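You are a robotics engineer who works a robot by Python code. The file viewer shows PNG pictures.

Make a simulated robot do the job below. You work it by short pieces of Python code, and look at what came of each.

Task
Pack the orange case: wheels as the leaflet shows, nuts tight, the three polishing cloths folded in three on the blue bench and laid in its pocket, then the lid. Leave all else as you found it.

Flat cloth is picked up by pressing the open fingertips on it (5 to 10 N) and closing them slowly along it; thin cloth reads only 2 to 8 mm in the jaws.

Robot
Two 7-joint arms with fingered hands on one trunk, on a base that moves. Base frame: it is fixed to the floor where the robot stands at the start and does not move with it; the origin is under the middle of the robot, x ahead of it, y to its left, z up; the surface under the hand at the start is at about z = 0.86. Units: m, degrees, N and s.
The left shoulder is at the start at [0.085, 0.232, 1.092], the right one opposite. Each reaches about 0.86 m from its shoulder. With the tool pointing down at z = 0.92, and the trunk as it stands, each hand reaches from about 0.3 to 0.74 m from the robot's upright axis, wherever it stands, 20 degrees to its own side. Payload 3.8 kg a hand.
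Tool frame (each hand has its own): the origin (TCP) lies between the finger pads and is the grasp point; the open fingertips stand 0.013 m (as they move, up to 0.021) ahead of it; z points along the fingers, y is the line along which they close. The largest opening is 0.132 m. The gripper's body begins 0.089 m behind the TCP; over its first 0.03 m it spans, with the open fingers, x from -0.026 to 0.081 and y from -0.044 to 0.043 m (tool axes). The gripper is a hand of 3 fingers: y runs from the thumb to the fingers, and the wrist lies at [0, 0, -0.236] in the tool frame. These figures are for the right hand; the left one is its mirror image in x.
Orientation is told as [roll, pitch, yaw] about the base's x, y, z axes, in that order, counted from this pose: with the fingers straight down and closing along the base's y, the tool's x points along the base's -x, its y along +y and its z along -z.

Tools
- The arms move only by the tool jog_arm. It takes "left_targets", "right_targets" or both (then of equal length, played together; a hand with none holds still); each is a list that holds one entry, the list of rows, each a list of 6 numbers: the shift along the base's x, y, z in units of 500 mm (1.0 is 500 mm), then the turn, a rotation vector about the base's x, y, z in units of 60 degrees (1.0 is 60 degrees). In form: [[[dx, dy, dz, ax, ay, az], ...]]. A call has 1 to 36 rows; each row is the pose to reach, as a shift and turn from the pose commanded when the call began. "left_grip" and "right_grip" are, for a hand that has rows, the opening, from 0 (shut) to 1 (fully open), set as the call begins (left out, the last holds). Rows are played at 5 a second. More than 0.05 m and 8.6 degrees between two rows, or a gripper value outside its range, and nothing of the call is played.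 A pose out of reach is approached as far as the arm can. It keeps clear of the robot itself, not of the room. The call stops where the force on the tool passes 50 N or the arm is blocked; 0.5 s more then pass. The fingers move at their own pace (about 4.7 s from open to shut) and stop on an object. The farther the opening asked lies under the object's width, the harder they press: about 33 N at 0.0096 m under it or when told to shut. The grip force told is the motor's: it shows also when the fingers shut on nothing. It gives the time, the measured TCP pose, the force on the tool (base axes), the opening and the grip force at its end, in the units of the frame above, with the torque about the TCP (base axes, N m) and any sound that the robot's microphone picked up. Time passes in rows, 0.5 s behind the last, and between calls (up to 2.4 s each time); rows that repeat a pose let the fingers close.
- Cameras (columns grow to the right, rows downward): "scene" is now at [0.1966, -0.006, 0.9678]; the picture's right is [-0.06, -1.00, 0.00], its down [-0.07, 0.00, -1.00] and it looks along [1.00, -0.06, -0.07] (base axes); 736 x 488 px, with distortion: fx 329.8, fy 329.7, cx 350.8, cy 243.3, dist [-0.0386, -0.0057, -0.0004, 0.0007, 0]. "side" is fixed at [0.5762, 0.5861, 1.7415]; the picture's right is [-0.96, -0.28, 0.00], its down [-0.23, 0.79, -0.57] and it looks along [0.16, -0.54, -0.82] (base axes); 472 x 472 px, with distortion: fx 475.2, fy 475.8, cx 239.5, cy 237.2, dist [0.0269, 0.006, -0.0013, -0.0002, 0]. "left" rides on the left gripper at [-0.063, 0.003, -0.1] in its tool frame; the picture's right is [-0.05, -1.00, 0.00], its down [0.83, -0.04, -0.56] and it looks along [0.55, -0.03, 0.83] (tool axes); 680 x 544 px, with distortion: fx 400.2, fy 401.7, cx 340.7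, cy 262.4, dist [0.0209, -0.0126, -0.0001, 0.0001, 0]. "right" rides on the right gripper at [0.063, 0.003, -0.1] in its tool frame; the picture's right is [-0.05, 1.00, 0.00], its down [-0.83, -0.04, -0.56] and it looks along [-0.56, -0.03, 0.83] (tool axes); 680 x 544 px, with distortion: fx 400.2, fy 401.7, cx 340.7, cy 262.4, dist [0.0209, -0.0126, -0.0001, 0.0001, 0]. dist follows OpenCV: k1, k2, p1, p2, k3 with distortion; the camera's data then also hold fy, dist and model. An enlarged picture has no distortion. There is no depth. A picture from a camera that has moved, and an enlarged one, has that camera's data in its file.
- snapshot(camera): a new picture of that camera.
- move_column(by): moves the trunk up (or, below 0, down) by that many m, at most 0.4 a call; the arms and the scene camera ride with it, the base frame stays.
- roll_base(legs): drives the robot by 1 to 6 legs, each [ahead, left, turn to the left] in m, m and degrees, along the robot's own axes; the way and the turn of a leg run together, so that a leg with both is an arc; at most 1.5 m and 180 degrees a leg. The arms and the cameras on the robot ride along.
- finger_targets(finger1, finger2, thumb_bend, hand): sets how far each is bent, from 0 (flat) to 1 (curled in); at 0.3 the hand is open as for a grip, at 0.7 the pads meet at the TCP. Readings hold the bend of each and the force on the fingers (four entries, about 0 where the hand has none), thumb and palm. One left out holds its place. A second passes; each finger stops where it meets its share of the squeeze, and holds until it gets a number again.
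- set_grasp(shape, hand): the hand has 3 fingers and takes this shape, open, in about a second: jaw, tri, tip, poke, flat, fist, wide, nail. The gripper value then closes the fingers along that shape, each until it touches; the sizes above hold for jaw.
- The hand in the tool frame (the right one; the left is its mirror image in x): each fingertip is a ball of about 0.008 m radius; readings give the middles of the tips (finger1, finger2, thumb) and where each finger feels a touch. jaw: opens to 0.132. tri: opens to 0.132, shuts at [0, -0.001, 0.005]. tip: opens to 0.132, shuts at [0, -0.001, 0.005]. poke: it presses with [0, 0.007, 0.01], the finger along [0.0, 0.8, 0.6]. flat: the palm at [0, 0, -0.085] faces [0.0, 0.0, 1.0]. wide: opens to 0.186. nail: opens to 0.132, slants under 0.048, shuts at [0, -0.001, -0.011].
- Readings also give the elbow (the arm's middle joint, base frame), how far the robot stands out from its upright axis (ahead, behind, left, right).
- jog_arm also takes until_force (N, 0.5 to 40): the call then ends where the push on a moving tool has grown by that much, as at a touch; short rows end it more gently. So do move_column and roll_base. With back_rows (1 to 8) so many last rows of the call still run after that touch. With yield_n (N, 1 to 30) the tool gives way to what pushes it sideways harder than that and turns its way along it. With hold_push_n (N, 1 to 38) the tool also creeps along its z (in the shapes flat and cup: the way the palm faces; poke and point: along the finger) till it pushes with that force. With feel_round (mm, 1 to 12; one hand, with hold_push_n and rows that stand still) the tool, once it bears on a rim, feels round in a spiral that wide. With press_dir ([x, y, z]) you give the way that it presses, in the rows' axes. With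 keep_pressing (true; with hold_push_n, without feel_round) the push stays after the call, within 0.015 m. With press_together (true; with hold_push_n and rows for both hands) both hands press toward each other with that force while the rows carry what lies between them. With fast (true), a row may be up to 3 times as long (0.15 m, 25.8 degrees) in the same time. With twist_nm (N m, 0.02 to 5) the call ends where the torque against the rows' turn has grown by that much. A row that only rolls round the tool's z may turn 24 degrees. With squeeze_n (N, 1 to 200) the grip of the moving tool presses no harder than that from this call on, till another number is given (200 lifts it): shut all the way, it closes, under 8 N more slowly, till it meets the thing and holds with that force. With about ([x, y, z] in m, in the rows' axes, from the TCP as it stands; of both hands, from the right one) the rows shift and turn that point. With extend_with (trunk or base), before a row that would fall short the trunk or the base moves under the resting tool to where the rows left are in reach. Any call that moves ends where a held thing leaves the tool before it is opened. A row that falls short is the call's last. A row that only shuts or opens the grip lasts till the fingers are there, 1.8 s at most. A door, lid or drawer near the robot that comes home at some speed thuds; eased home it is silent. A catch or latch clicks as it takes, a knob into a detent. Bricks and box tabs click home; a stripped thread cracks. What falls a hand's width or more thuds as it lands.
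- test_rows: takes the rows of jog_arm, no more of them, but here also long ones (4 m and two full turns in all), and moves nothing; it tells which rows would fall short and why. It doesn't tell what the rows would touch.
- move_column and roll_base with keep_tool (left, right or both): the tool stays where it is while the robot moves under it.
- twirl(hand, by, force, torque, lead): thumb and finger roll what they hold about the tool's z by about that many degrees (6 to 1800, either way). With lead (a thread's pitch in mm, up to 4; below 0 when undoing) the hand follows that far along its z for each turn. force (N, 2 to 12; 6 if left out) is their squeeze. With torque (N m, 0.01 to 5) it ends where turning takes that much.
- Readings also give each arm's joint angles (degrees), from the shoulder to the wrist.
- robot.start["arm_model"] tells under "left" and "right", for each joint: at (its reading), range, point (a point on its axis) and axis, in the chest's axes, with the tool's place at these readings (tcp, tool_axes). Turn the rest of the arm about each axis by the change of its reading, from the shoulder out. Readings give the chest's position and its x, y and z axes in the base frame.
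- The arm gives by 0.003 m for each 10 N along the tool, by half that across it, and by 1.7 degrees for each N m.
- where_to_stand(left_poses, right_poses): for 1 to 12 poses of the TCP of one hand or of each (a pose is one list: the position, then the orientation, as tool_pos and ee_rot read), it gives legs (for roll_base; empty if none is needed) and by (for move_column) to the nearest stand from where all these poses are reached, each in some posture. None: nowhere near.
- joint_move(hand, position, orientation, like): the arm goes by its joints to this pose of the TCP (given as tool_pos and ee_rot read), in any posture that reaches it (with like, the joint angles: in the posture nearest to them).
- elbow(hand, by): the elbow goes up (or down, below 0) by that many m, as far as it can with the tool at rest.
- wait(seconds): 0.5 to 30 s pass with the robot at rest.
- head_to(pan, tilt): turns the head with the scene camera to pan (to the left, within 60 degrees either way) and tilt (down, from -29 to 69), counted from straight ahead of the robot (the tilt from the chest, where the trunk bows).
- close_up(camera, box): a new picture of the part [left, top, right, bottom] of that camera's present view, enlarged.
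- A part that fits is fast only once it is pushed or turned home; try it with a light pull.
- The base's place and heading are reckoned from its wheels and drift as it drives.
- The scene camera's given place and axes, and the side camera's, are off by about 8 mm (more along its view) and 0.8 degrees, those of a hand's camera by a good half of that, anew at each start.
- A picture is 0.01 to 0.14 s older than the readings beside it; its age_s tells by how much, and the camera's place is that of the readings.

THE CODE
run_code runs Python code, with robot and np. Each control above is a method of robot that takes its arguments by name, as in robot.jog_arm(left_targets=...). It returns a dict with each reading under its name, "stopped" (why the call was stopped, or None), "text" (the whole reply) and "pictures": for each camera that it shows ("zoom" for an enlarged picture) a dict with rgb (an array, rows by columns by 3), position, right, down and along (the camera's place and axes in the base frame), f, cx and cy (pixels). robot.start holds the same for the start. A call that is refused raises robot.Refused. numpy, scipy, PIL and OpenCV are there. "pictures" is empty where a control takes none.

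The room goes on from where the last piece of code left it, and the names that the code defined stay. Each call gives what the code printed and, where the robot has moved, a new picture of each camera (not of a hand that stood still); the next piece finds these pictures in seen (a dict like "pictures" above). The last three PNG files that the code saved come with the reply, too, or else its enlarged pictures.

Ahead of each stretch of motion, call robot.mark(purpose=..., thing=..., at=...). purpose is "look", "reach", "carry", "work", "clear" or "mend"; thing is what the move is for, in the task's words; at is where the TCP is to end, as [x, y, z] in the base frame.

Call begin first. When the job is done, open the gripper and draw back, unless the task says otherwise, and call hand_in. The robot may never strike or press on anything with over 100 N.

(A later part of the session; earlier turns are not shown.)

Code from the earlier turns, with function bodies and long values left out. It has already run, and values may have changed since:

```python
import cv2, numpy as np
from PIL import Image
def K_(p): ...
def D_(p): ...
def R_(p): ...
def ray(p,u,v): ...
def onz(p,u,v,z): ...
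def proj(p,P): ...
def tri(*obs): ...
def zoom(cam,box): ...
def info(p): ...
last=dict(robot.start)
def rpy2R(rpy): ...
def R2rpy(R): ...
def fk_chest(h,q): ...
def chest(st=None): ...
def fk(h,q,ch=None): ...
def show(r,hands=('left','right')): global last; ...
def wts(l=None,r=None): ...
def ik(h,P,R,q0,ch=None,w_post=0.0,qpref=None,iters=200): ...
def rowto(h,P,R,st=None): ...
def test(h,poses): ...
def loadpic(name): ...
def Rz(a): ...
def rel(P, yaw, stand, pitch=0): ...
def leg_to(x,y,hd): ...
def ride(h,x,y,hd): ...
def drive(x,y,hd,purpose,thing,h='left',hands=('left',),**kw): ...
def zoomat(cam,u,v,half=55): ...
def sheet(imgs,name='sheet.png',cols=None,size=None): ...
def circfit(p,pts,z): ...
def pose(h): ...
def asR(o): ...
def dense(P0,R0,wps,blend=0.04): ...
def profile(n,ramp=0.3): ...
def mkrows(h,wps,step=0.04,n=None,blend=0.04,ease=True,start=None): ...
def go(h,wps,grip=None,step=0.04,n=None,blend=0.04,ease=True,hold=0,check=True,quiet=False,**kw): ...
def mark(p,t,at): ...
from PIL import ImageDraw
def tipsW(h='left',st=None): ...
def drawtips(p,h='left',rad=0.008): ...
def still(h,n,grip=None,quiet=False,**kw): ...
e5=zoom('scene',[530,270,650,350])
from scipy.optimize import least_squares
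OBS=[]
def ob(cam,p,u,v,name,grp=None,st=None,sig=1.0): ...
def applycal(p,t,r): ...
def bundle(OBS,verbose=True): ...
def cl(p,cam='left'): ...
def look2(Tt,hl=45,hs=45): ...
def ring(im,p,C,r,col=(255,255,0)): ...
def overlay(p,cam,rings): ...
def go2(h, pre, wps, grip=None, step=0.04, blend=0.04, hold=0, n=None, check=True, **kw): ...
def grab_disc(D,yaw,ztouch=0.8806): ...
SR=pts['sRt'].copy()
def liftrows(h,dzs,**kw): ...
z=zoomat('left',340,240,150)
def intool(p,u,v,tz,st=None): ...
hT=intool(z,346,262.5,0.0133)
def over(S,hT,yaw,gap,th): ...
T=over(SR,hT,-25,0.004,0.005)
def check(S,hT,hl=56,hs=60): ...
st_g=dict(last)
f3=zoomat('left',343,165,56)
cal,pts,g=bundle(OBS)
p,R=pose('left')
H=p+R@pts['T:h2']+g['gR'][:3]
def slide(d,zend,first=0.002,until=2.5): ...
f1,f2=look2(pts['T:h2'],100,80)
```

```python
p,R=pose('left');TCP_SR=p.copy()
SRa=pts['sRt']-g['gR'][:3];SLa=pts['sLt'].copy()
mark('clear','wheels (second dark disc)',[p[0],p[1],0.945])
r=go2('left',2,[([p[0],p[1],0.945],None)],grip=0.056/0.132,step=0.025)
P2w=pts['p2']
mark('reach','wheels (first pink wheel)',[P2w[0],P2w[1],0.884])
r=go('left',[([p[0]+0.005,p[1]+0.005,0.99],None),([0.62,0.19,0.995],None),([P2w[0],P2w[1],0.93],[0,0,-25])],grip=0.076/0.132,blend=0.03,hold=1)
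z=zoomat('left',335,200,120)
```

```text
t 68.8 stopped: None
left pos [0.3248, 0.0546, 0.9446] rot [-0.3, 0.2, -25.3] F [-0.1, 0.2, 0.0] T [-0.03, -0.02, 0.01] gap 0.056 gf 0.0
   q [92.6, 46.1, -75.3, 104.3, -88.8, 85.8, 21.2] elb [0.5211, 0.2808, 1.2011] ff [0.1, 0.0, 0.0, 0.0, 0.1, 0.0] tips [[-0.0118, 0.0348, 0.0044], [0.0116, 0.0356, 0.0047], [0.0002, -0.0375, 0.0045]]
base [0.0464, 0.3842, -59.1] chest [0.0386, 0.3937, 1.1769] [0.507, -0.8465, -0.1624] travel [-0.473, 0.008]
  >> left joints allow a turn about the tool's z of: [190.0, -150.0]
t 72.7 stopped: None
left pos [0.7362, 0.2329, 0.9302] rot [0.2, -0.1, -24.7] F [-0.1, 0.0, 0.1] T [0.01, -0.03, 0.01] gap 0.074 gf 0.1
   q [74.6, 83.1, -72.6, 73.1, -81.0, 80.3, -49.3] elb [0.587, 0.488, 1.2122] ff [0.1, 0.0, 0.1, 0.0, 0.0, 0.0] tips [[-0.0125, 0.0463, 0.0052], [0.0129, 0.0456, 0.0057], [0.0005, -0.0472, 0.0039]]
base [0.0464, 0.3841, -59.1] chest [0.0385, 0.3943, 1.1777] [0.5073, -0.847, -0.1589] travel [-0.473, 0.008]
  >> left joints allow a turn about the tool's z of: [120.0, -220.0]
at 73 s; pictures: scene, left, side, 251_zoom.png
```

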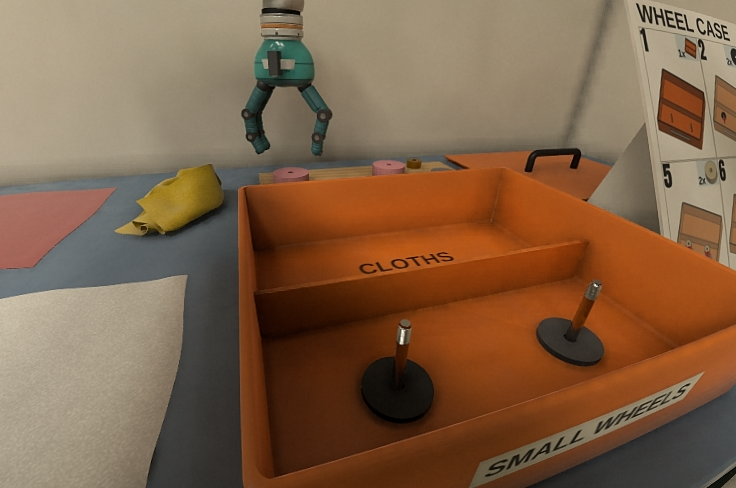

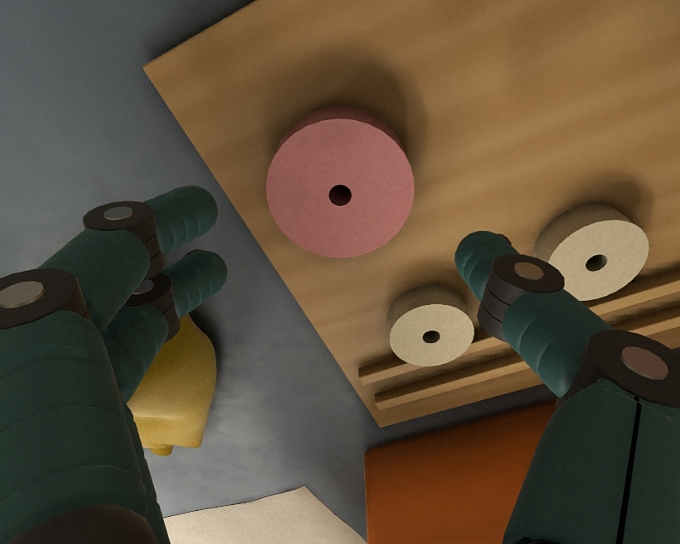

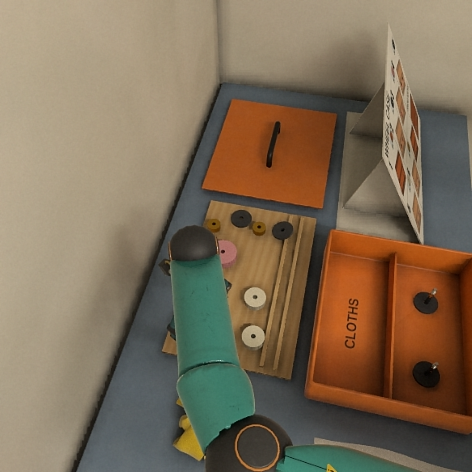

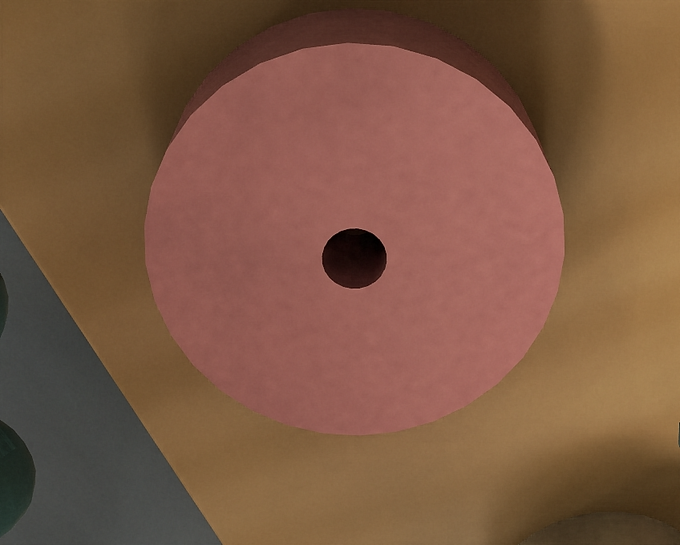

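```python
for zz in (0.883,0.886,0.889): print(zz,circfit(cl(z),[(145,245),(352,43),(565,240),(355,435)],zz),onz(cl(z),354.5,258.5,zz))
D=onz(cl(z),354.5,258.5,0.886)
r=go('left',[([D[0],D[1],0.905],[0,0,-25]),([D[0],D[1],0.8835],[0,0,-25])],step=0.018,blend=0.008,quiet=True)
r=still('left',2,grip=0.04/0.132,squeeze_n=14)
mark('carry','wheels (first pink wheel)',[SLa[0],SLa[1],0.885])
r=liftrows('left',[0.003,0.009,0.018])
z=zoomat('left',340,265,150)
```

```text
0.883 (array([0.7355, 0.232 ]), np.float64(0.060800349239064584), np.float64(8.516663920661582e-06)) [0.7355 0.2321 0.883 ]
0.886 (array([0.7367, 0.2315]), np.float64(0.05961038534316578), np.float64(8.349978644690836e-06)) [0.7367 0.2316 0.886 ]
0.889 (array([0.7379, 0.231 ]), np.float64(0.05842042144727307), np.float64(8.183293368248246e-06)) [0.738  0.2311 0.889 ]
stopped None [0.7362, 0.2315, 0.884]
t 75.1 stopped: None
left pos [0.7363, 0.2315, 0.8837] rot [0.2, 0.0, -25.2] F [0.1, 0.0, 0.2] T [-0.01, 0.03, 0.02] gap 0.0522 gf 14.0
   q [70.5, 80.3, -73.4, 71.4, -82.0, 75.4, -50.1] elb [0.5879, 0.4809, 1.1922] ff [5.8, 5.9, 0.0, 0.0, 11.5, 0.0] tips [[-0.0118, 0.0349, 0.0052], [0.012, 0.035, 0.0055], [0.0005, -0.0342, 0.0036]]
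base [0.0464, 0.3842, -59.1] chest [0.0386, 0.3943, 1.1777] [0.5073, -0.847, -0.159] travel [-0.473, 0.008]
  >> left_touch: [[-0.0092, 0.0305, 0.0048], [0.0095, 0.0306, 0.0053], [0.0004, -0.0263, 0.0041]]
  >> left joints allow a turn about the tool's z of: [120.0, -220.0]
t 76.0 stopped: None
left pos [0.7367, 0.2318, 0.9018] rot [0.2, -0.1, -25.2] F [-0.2, 0.0, -1.2] T [0.0, -0.03, 0.0] gap 0.0515 gf 14.2
   q [71.8, 81.4, -72.8, 72.1, -81.8, 77.4, -49.9] elb [0.5879, 0.484, 1.1991] ff [6.5, 6.4, 0.1, 0.1, 12.9, 0.0] tips [[-0.0118, 0.0349, 0.0052], [0.012, 0.035, 0.0055], [0.0005, -0.0342, 0.0036]]
base [0.0464, 0.3842, -59.1] chest [0.0385, 0.3943, 1.1778] [0.5073, -0.847, -0.1588] travel [-0.473, 0.008]
  >> left_touch: [[-0.0094, 0.0299, 0.0048], [0.0092, 0.0281, 0.0049], [-0.0004, -0.0284, 0.0039]]
  >> left joints allow a turn about the tool's z of: [120.0, -220.0]
at 76 s; pictures: scene, left, side, 257_zoom.png
```

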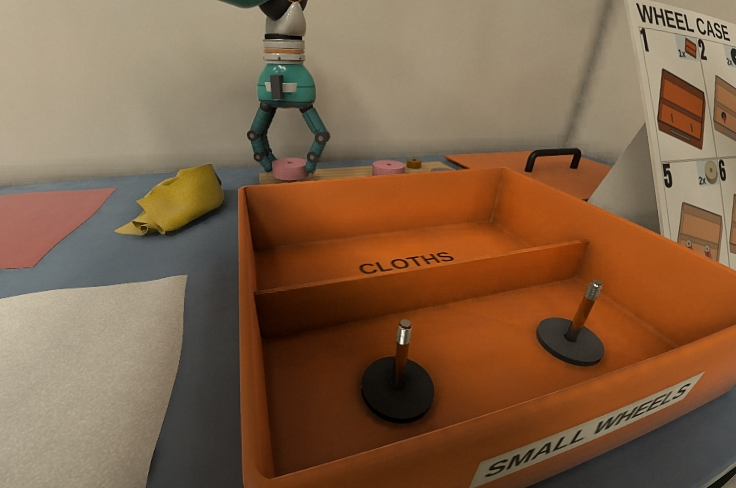

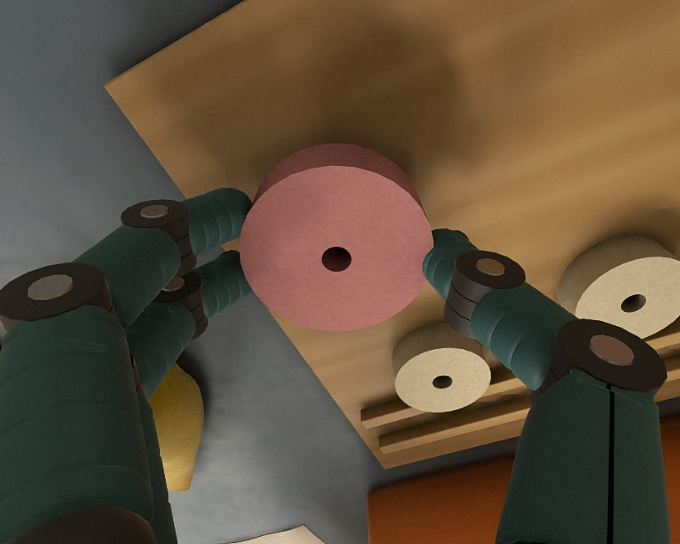

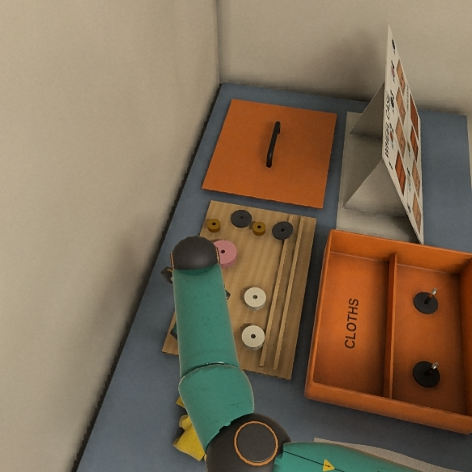

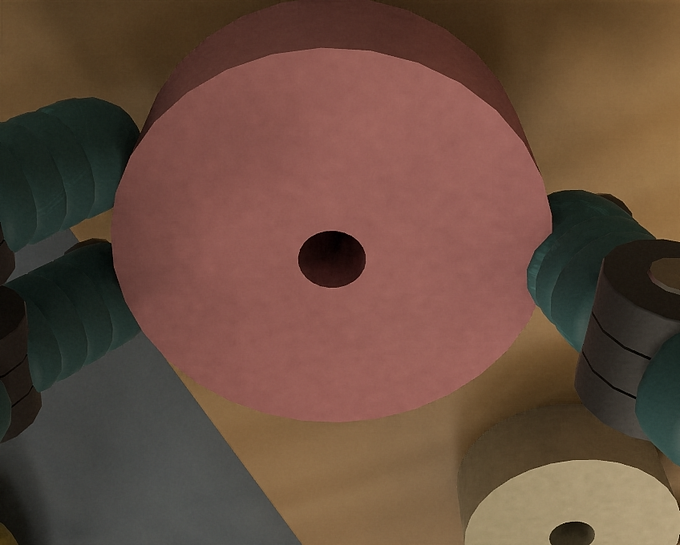

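```python
from scipy.ndimage import map_coordinates,gaussian_filter
def circ3(C,nv,r,ang):
    nv=nv/np.linalg.norm(nv);e1=np.cross(nv,[0,1,0]);e1/=np.linalg.norm(e1);e2=np.cross(nv,e1)
    return C+r*(np.outer(np.cos(ang),e1)+np.outer(np.sin(ang),e2))
def fitwheel(p,C0,R_out,cam='left',r_in=0.00475,search=(14,6,3),fixtilt=False,name='s1.png',rel=0.995):
    q=cl(p,cam);img=gaussian_filter(p['rgb'].astype(float),(1,1,0));x=np.r_[C0,0,0]
    sets=[(R_out*rel,np.linspace(0,2*np.pi,120,endpoint=False)),(r_in,np.linspace(0,2*np.pi,40,endpoint=False))]
    for S in search:
        E=[]
        for r,ang in sets:
            nv=np.array([x[3],x[4],1.]);uv=proj(q,circ3(x[:3],nv,r,ang));uo=proj(q,circ3(x[:3],nv,r*1.02,ang))
            ut=proj(q,circ3(x[:3],nv,r,ang+0.01))-uv;nn=np.c_[ut[:,1],-ut[:,0]];nn/=np.linalg.norm(nn,axis=1)[:,None]
            s=np.arange(-S,S+0.01,0.25)
            for k in range(len(ang)):
                xy=uv[k]+s[:,None]*nn[k]
                if xy.min()<2 or xy[:,0].max()>img.shape[1]-3 or xy[:,1].max()>img.shape[0]-3: continue
                v=np.stack([map_coordinates(img[:,:,c],[xy[:,1],xy[:,0]],order=1) for c in range(3)],1)
                gm=np.linalg.norm(np.gradient(v,axis=0),axis=1)*4;j=gm.argmax()
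                if gm[j]>2.0 and 0<j<len(s)-1: E.append((r,ang[k],xy[j],nn[k]))
        def res(x):
            nv=np.array([x[3],x[4],1.]);P=np.array([circ3(x[:3],nv,e[0],np.array([e[1]]))[0] for e in E]);uv=proj(q,P)
            return np.r_[((uv-np.array([e[2] for e in E]))*np.array([e[3] for e in E])).sum(1),x[3:]*(3000 if fixtilt else 10)]
        sol=least_squares(res,x,loss='cauchy',f_scale=1.0,x_scale=[.001,.001,.001,.02,.02]);x=sol.x
    im=Image.fromarray(p['rgb'].copy());d=ImageDraw.Draw(im);nv=np.array([x[3],x[4],1.])
    for r,ang in sets:
        for u,v in proj(q,circ3(x[:3],nv,r,ang)): d.ellipse([u-1,v-1,u+1,v+1],fill=(255,255,0))
    if name: im.save(name)
    print('fit C',x[:3].round(4),'tilt(dx,dy) deg',np.degrees(x[3:]).round(1),'inl',int((np.abs(sol.fun)<1.5).sum()),'/',len(E))
    return x[:3],nv/np.linalg.norm(nv)
def heldfit(p,u,v,tz,R_out,**kw):
    P,R=pose('left');C,nv=fitwheel(p,P+R@intool(p,u,v,tz),R_out,**kw)
    return R.T@(C-P),R.T@nv
hT,nT=heldfit(z,332,259.5,-0.001,0.03);print(hT,nT)
```

```text
fit C [0.7366 0.2319 0.9036] tilt(dx,dy) deg [-0.2 -0. ] inl 154 / 155
[ 0.0002  0.     -0.0018] [ 0.0021  0.0015 -1.    ]
at 76 s; pictures: s1.png
```

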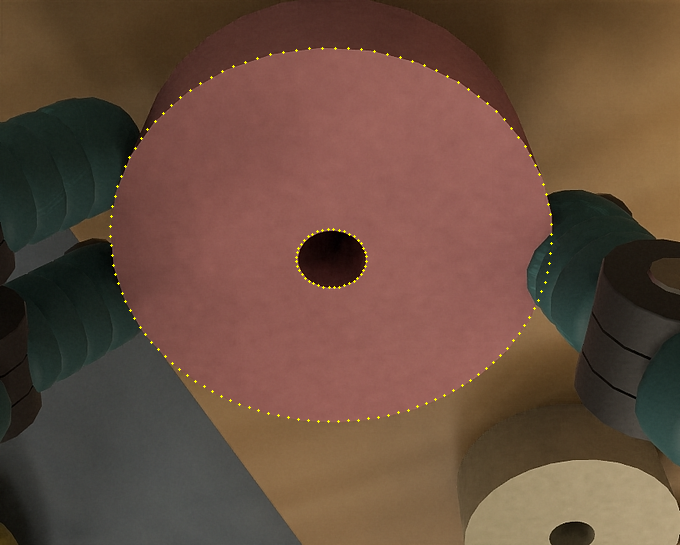

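```python
def carry(S,hT,th,yaw=-25,via=None,gap=0.004,step=0.036,pitch=0):
    R=rpy2R([0,pitch,yaw]);T=np.array(S)+[0,0,gap+th]-R@hT;p,_=pose('left')
    wp=[([p[0]-0.004,p[1],max(p[2]+0.02,0.935)],None)]+(via or [([0.60,p[1]*0.75+T[1]*0.25,0.988],None)])+[([T[0]+0.06,T[1]+0.001,0.99],None),([T[0],T[1],0.978],R),(T,R)]
    r=go('left',wp,step=step,blend=0.02,hold=1,quiet=True)
    p,Rr=pose('left');H=p+Rr@hT;d=np.array(S)-H;print('T',T,'resid',d);return d
d=carry(SLa,hT,0.020)
f1,f2=check(SLa,hT)
```

```text
stopped None [0.3159, 0.203, 0.9448]
T [0.3159 0.2033 0.9448] resid [-0.      0.0003 -0.024 ]
hole [0.3158 0.2031 0.9466] stud [0.3158 0.2034 0.9226] px [[341.0, 276.0], [337.0, 56.0]] [[369.0, 197.0], [339.0, 401.0]]
at 80 s; pictures: scene, left, side, s1.png
```

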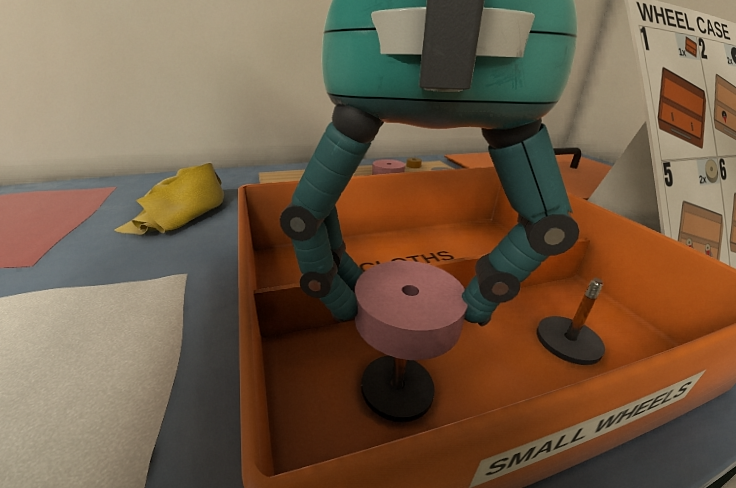

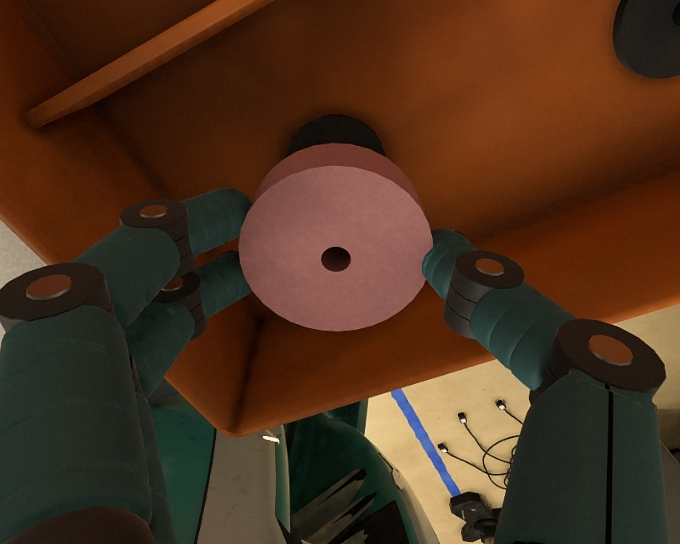

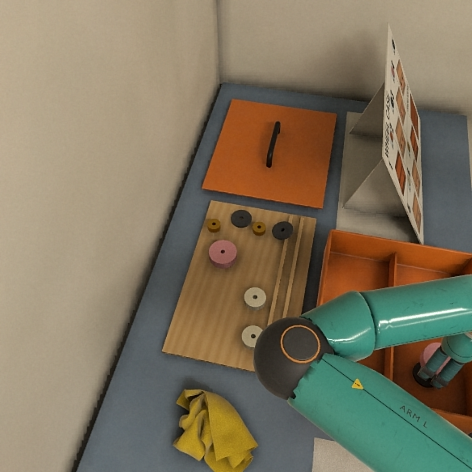

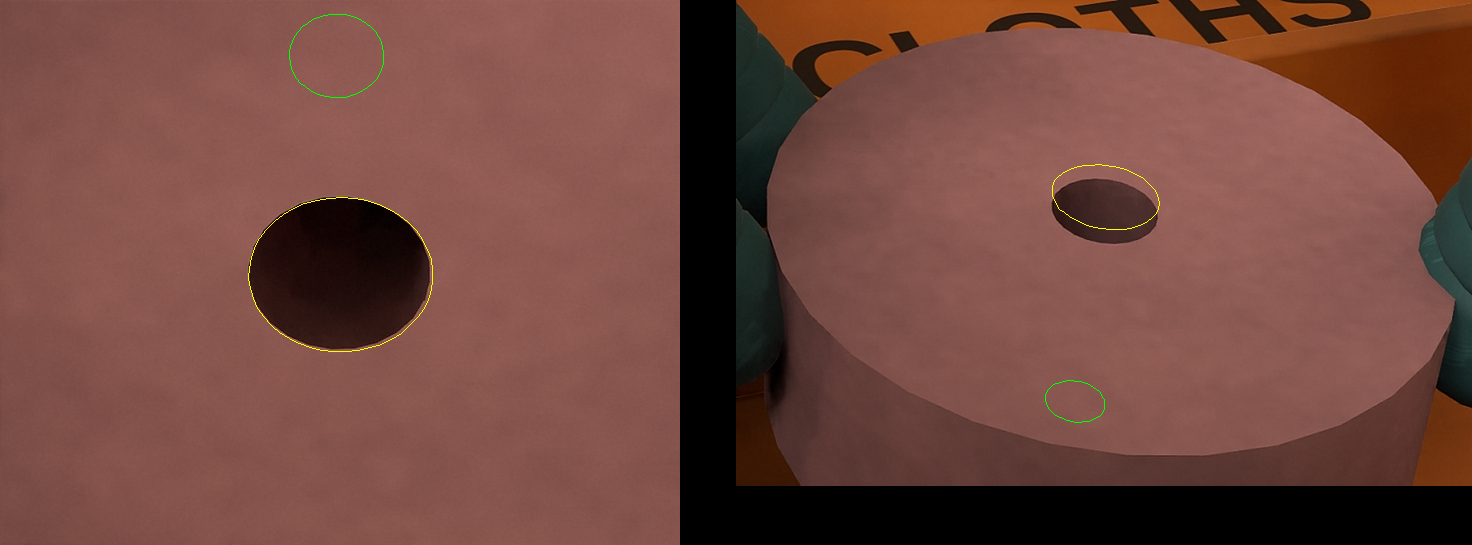

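```python
H,e=tri((cl(f1),339.5,274),(cl(f2,'scene'),1105-736,211));d=SLa-H;print(H,e,d)
r=slide(d,0.882)
f1,f2=look2(hT,120,80);sheet([f1,f2],'s1.png')
```

```text
[0.3152 0.2034 0.9455] [0.0001, 0.0001] [ 0.0005  0.0001 -0.0228]
t 83.7 stopped: stopped in row 15 (left hand): the force on the tool changed by as much as was asked; the commanded pose now lies on the row's line, as far along as the tool got
left pos [0.3162, 0.2031, 0.8879] rot [-0.3, 0.4, -24.8] F [-0.1, 0.3, -0.9] T [0.02, -0.03, 0.01] gap 0.0515 gf 13.9
   q [81.6, 60.1, -78.8, 136.0, -100.5, 81.1, 38.1] elb [0.566, 0.363, 1.173] ff [6.8, 6.8, 0.0, 0.1, 13.0, 0.1] tips [[-0.0118, 0.0349, 0.0052], [0.0121, 0.0349, 0.0047], [0.0005, -0.0342, 0.0036]]
base [0.0464, 0.3841, -59.1] chest [0.0386, 0.3939, 1.177] [0.507, -0.8464, -0.163] travel [-0.473, 0.008]
  >> left_touch: [[-0.009, 0.0305, 0.0051], [0.0091, 0.029, 0.0063], [0.0003, -0.0285, 0.0039]]
  >> left joints allow a turn about the tool's z of: [210.0, -140.0]
  >> stopped in row 15 (left hand): the force on the tool changed by as much as was asked; the commanded pose now lies on the row's line, as far along as the tool got
at 84 s; pictures: scene, left, side, s1.png
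```

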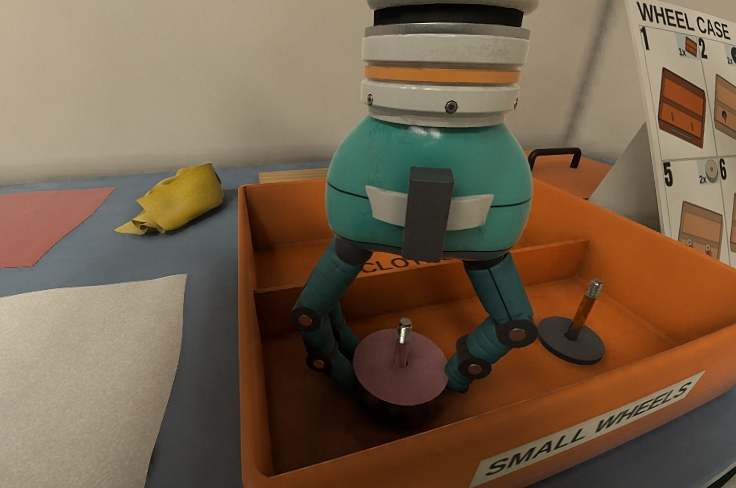

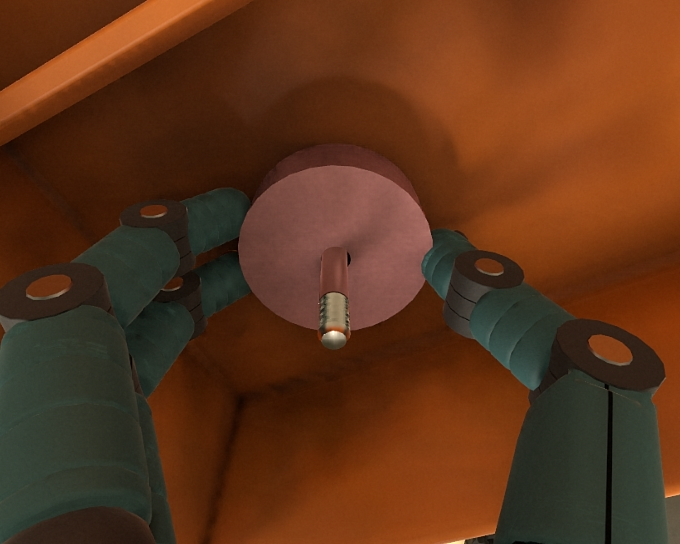

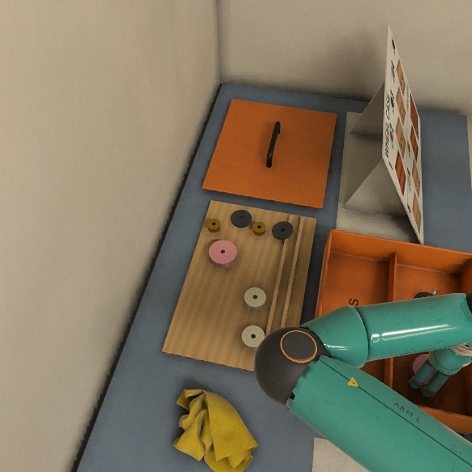

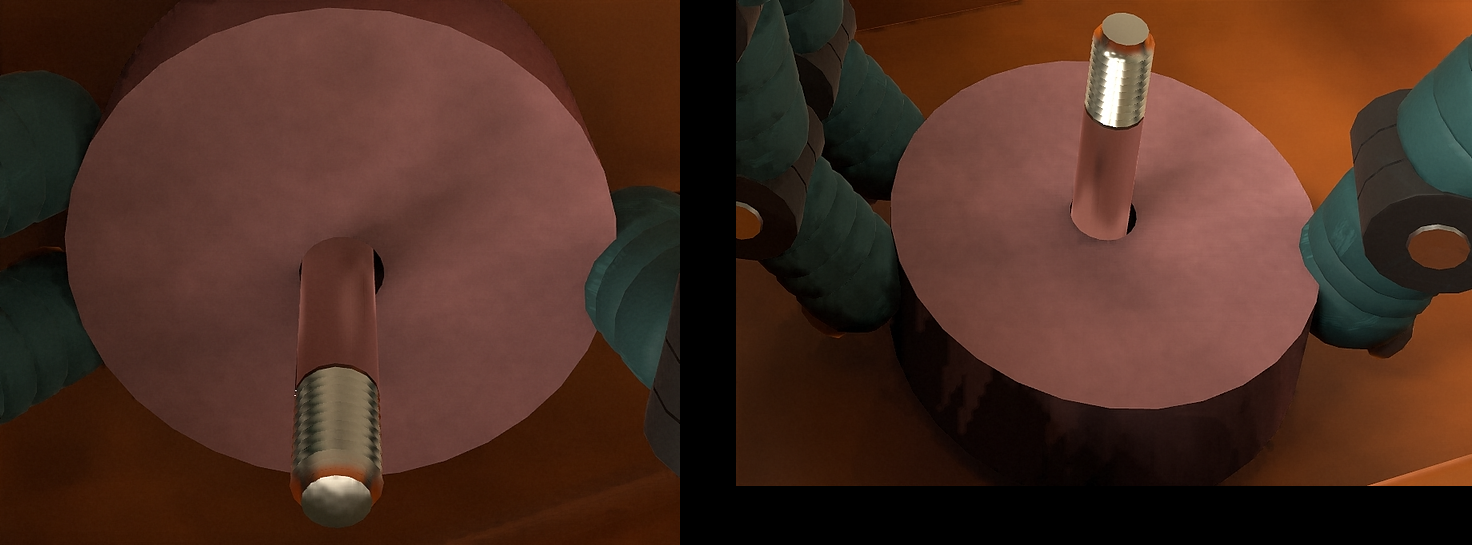

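```python
p,R=pose('left');A_stand=list(last['robot x, y, heading'])
mark('clear','wheels (first pink wheel)',[p[0],p[1],0.95])
r=go2('left',2,[([p[0],p[1],0.95],None)],grip=0.074/0.132,step=0.025)
mark('reach','wheels (second pink wheel)',[0.752,0.051,0.884])
r=go('left',[([p[0]+0.005,p[1],0.99],None),([0.62,0.2,0.995],None),([0.738,0.199,0.935],[0,0,-25])],blend=0.03,quiet=True)
r=robot.roll_base(legs=[leg_to(0.060,0.236,-59.1)]);show(r,('left',))
z=zoomat('left',335,200,120)
```

```text
t 86.1 stopped: None
left pos [0.3166, 0.2033, 0.9498] rot [-0.3, 0.3, -24.7] F [0.0, 0.1, 0.1] T [-0.01, 0.0, 0.01] gap 0.0737 gf 0.1
   q [87.8, 63.2, -72.4, 137.6, -89.2, 84.8, 37.7] elb [0.5671, 0.3681, 1.2111] ff [0.0, 0.0, 0.0, 0.0, 0.0, 0.0] tips [[-0.0128, 0.045, 0.0049], [0.0115, 0.0436, 0.0052], [-0.0001, -0.046, 0.0038]]
base [0.0464, 0.3842, -59.1] chest [0.0385, 0.3939, 1.1771] [0.507, -0.8464, -0.1627] travel [-0.473, 0.008]
  >> left joints allow a turn about the tool's z of: [210.0, -130.0]
stopped None [0.7376, 0.1985, 0.9346]
t 91.7 stopped: None
left pos [0.7505, 0.0524, 0.935] rot [0.0, -0.2, -25.1] F [-0.2, 0.2, 0.1] T [-0.02, -0.04, 0.01] gap 0.0737 gf 0.1
   q [76.7, 77.2, -71.1, 66.7, -83.0, 83.0, -49.8] elb [0.599, 0.3089, 1.203] ff [0.0, 0.0, 0.1, 0.0, 0.0, 0.0] tips [[-0.0128, 0.045, 0.0049], [0.0115, 0.0436, 0.0052], [-0.0001, -0.046, 0.0038]]
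base [0.057, 0.2399, -59.1] chest [0.0514, 0.2486, 1.1774] [0.5074, -0.8469, -0.1592] travel [-0.474, 0.008]
at 92 s; pictures: scene, right, left, side, 277_zoom.png
```

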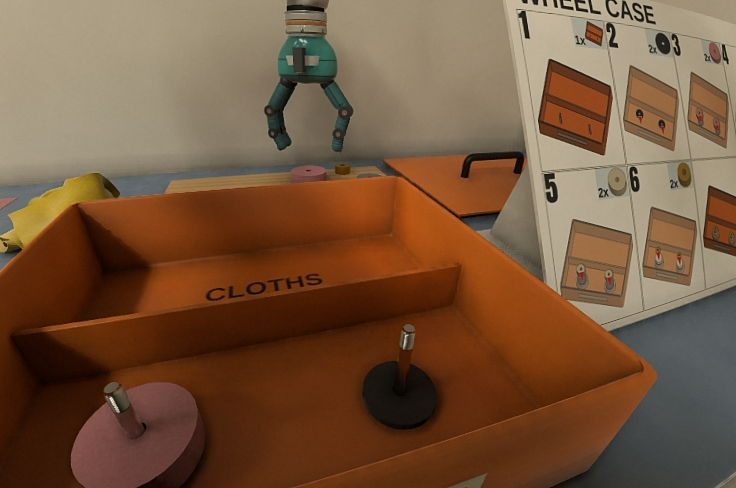

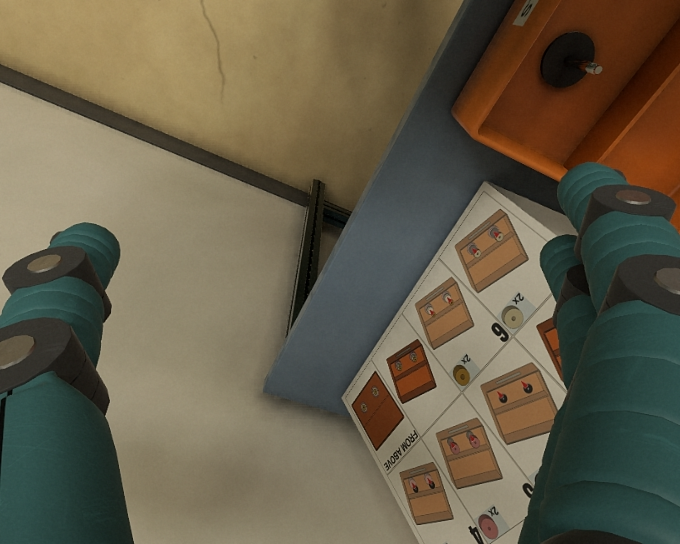

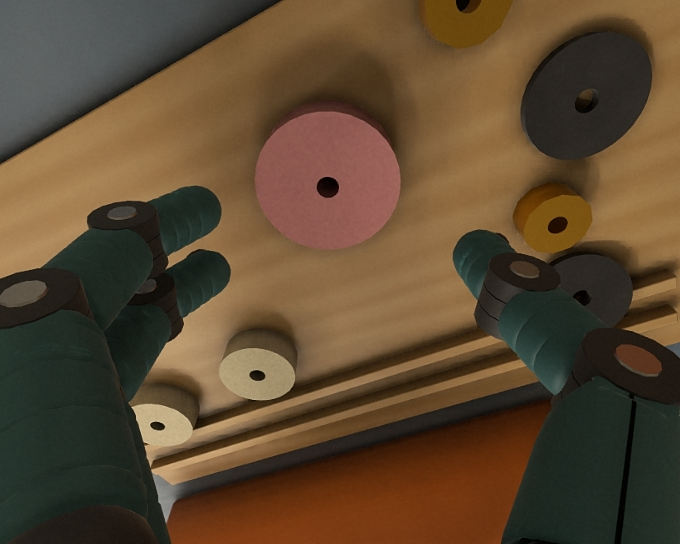

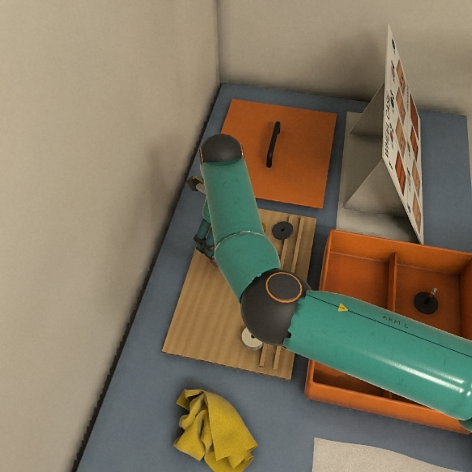

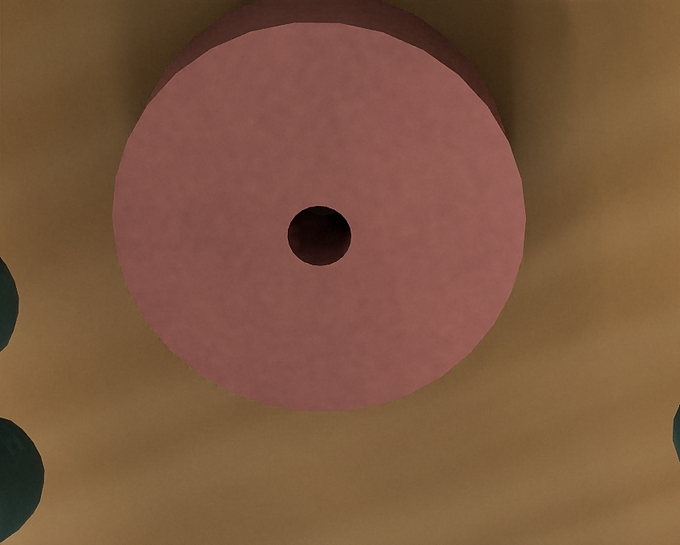

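```python
Lp=seen['left']
C,nv=fitwheel(z,onz(cl(z),319.5,236,0.886),0.03,r_in=0.0046,name=None)
print('d_far',onz(cl(Lp),586,100,0.871),'n1',onz(cl(Lp),557,225,0.878),'n2',onz(cl(Lp),466,2,0.878),'d_rail',onz(cl(Lp),582,298,0.875))
sz=zoomat('scene',408,345,60); sz2=zoomat('scene',115,400,60)
sheet([sz,sz2],'s2.png')
r=go('left',[([C[0],C[1],0.905],[0,0,-25]),([C[0],C[1],0.8835],[0,0,-25])],step=0.018,blend=0.008,quiet=True)
r=still('left',2,grip=0.04/0.132,squeeze_n=14)
mark('carry','wheels (second pink wheel)',[SRa[0],SRa[1],0.887])
r=liftrows('left',[0.003,0.009,0.018])
z=zoomat('left',340,255,150)
hT,nT=heldfit(z,332,280,-0.001,0.03,r_in=0.0046,search=(24,10,4));print(hT,nT)
```

```text
fit C [0.7543 0.0551 0.886 ] tilt(dx,dy) deg [-0.1  0.2] inl 162 / 160
d_far [ 0.7424 -0.0522  0.871 ] n1 [ 0.6937 -0.0328  0.878 ] n2 [ 0.7941 -0.0137  0.878 ] d_rail [ 0.642 -0.041  0.875]
stopped None [0.7545, 0.0544, 0.8832]
t 94.2 stopped: None
left pos [0.7546, 0.0545, 0.8832] rot [0.0, -0.2, -25.1] F [-0.1, -0.3, 0.3] T [0.04, -0.02, 0.02] gap 0.051 gf 13.6
   q [72.0, 74.6, -71.8, 64.3, -83.7, 77.6, -51.1] elb [0.5991, 0.304, 1.1801] ff [6.4, 7.2, 0.0, 0.1, 13.4, 0.1] tips [[-0.0121, 0.0334, 0.0047], [0.0119, 0.0343, 0.0054], [-0.0004, -0.0343, 0.0045]]
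base [0.057, 0.2397, -59.1] chest [0.0515, 0.2473, 1.1773] [0.5074, -0.8467, -0.1602] travel [-0.474, 0.008]
  >> left_touch: [[-0.0088, 0.028, 0.0051], [0.0111, 0.0281, 0.0052], [0.0015, -0.0278, 0.0046]]
  >> left joints allow a turn about the tool's z of: [120.0, -220.0]
t 95.2 stopped: None
left pos [0.7548, 0.0541, 0.9011] rot [0.0, -0.2, -25.1] F [-0.1, 0.1, -1.2] T [-0.01, -0.01, 0.01] gap 0.0508 gf 13.9
   q [73.4, 75.6, -71.3, 65.0, -83.5, 79.5, -50.9] elb [0.5999, 0.3061, 1.187] ff [6.4, 7.3, 0.0, 0.0, 13.5, 0.1] tips [[-0.0121, 0.0334, 0.0047], [0.0119, 0.0343, 0.0054], [-0.0004, -0.0343, 0.0045]]
base [0.057, 0.2397, -59.1] chest [0.0514, 0.2474, 1.1773] [0.5074, -0.8467, -0.16] travel [-0.474, 0.008]
  >> left_touch: [[-0.0101, 0.028, 0.0053], [0.011, 0.0288, 0.0045], [0.0007, -0.0277, 0.0045]]
  >> left joints allow a turn about the tool's z of: [120.0, -220.0]
fit C [0.754  0.0548 0.9041] tilt(dx,dy) deg [0.1 0.6] inl 156 / 155
[ 0.001   0.0003 -0.003 ] [-0.0003  0.0105 -0.9999]
at 95 s; pictures: scene, left, side, s2.png, s1.png
```

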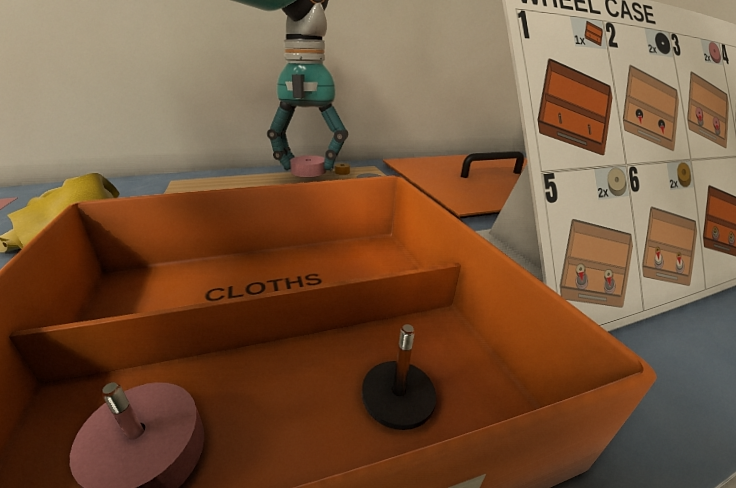

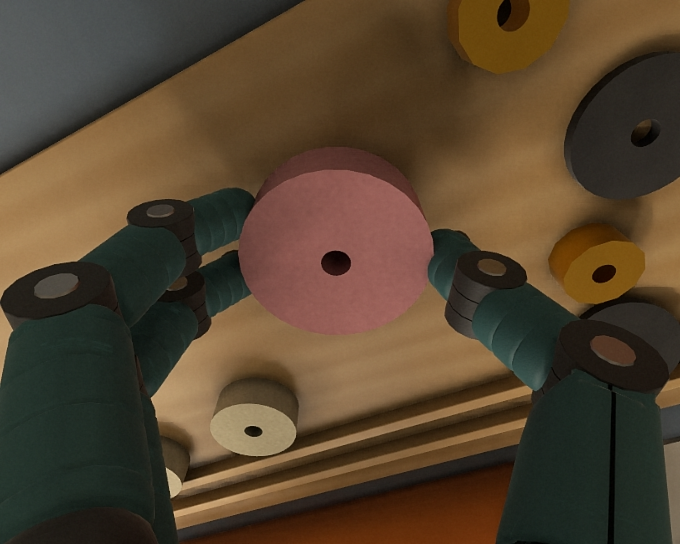

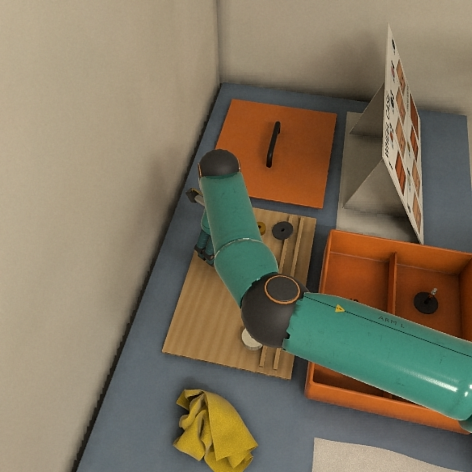

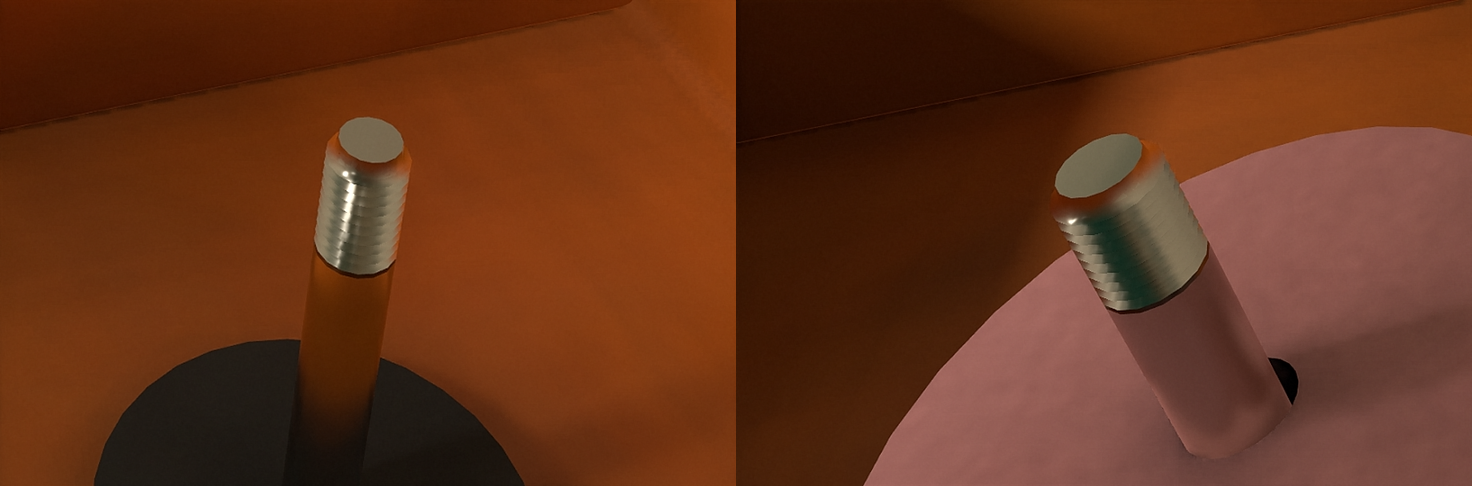

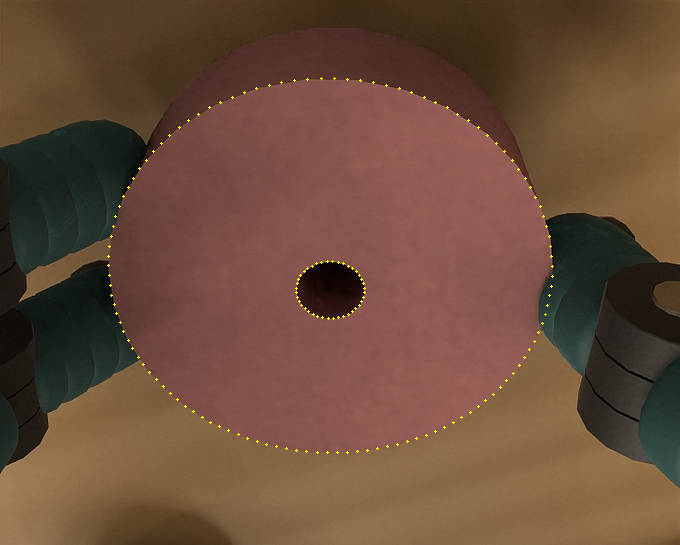

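```python
SRb=onz(cl(sz,'scene'),371,140,0.9226);SLb=onz(cl(sz2,'scene'),1098-736,166,0.9226);print(SRb,SLb,np.linalg.norm(SRb-SLb))
d=carry(SRb,hT,0.020,via=[([0.60,0.06,0.988],None)])
f1,f2=check(SRb,hT)
sz3=zoomat('scene',115,400,60);print(proj(cl(sz3,'scene'),SLb))
sheet([overlay(sz3,'scene',[(SLb,0.0028,(0,255,0))])],'s2.png')
```

```text
[0.3245 0.0571 0.9226] [0.3182 0.2078 0.9226] 0.1508070880488611
stopped None [0.3248, 0.0567, 0.9435]
T [0.3252 0.0564 0.9436] resid [ 0.0004 -0.0003 -0.0239]
hole [0.3241 0.0574 0.9465] stud [0.3245 0.0571 0.9226] px [[341.0, 276.0], [348.0, 44.0]] [[366.0, 196.0], [340.0, 393.0]]
[[353.4686 174.7806]]
at 100 s; pictures: scene, left, side, s1.png, s2.png
```

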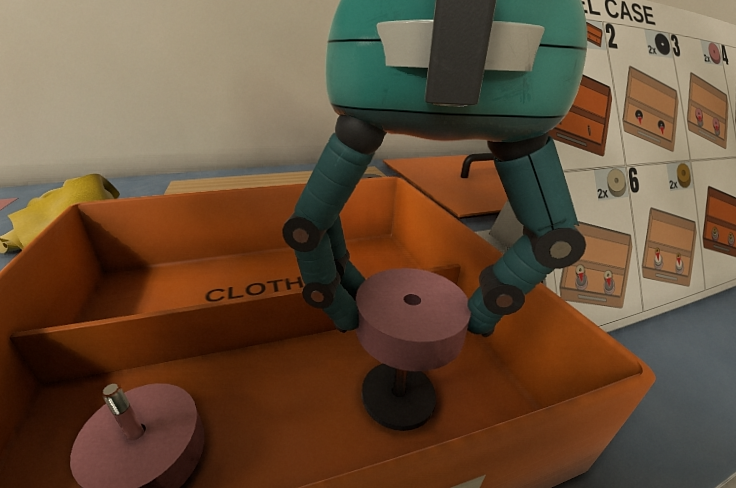

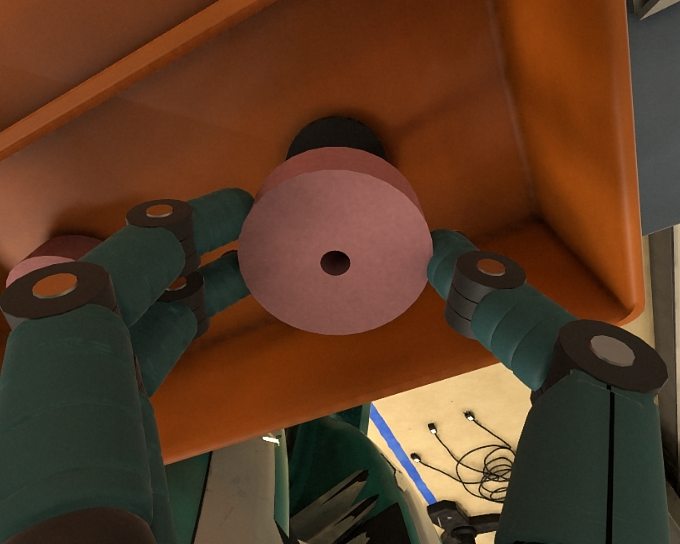

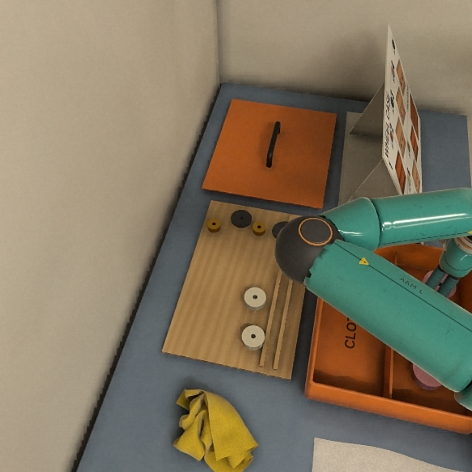

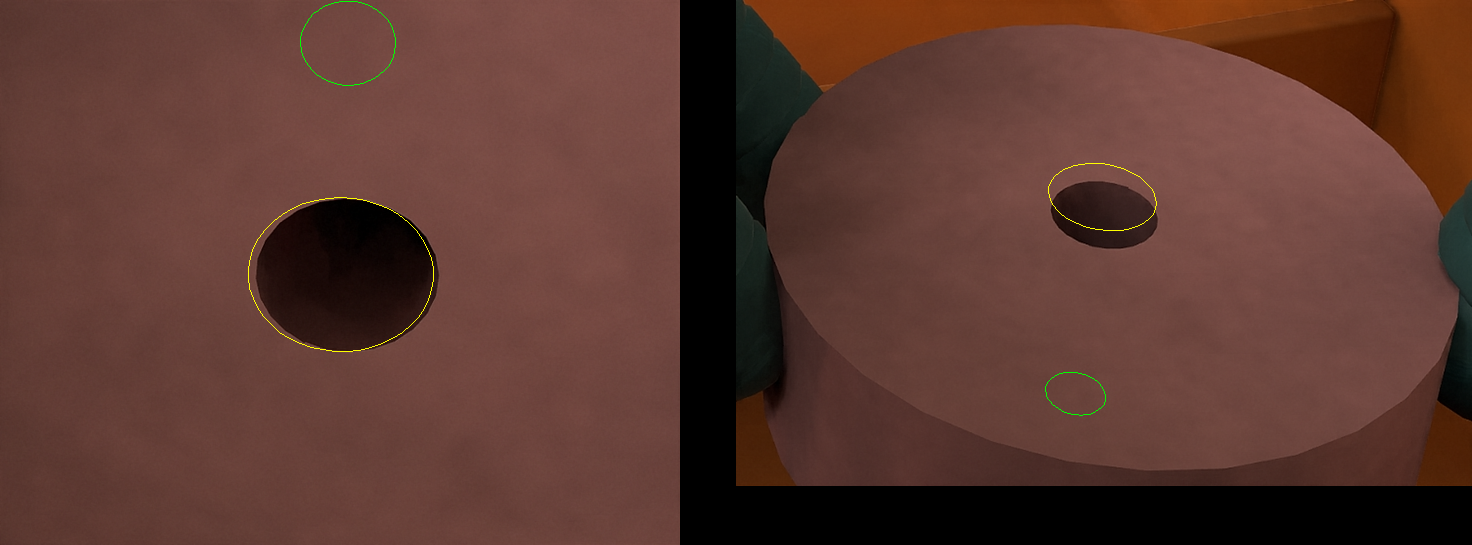

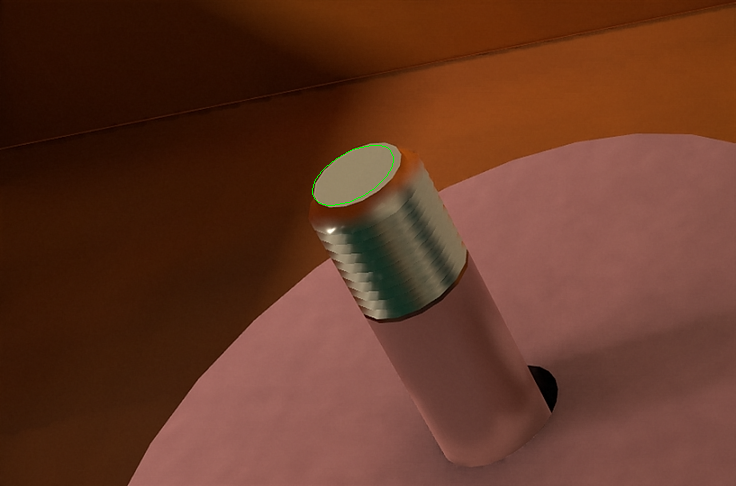

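```python
H,e=tri((cl(f1),347,275),(cl(f2,'scene'),1104-736,215));d=SRb-H;print(H,e,d)
r=slide(d,0.882)
f1,f2=look2(hT,120,80);sheet([f1,f2],'s1.png')
```

```text
[0.3232 0.0575 0.9451] [0.0, 0.0] [ 0.0013 -0.0004 -0.0225]
t 101.6 stopped: stopped in row 7 (left hand): the force on the tool changed by as much as was asked; the commanded pose now lies on the row's line, as far along as the tool got
left pos [0.326, 0.0565, 0.9269] rot [0.1, 0.3, -25.1] F [-0.3, 0.0, -1.1] T [0.01, -0.03, 0.01] gap 0.0508 gf 13.9
   q [84.1, 60.8, -73.7, 136.9, -93.6, 84.8, 38.1] elb [0.578, 0.2149, 1.1918] ff [6.4, 7.6, 0.0, 0.0, 13.7, 0.0] tips [[-0.0121, 0.0334, 0.0047], [0.0119, 0.0343, 0.0054], [-0.0004, -0.0343, 0.0045]]
base [0.057, 0.2397, -59.1] chest [0.0511, 0.2479, 1.1778] [0.5076, -0.8471, -0.1571] travel [-0.474, 0.007]
  >> left_touch: [[-0.0093, 0.0284, 0.0043], [0.0106, 0.0287, 0.0054], [0.0014, -0.0279, 0.0041]]
  >> left joints allow a turn about the tool's z of: [210.0, -130.0]
  >> stopped in row 7 (left hand): the force on the tool changed by as much as was asked; the commanded pose now lies on the row's line, as far along as the tool got
at 102 s; pictures: scene, left, side, s1.png
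```

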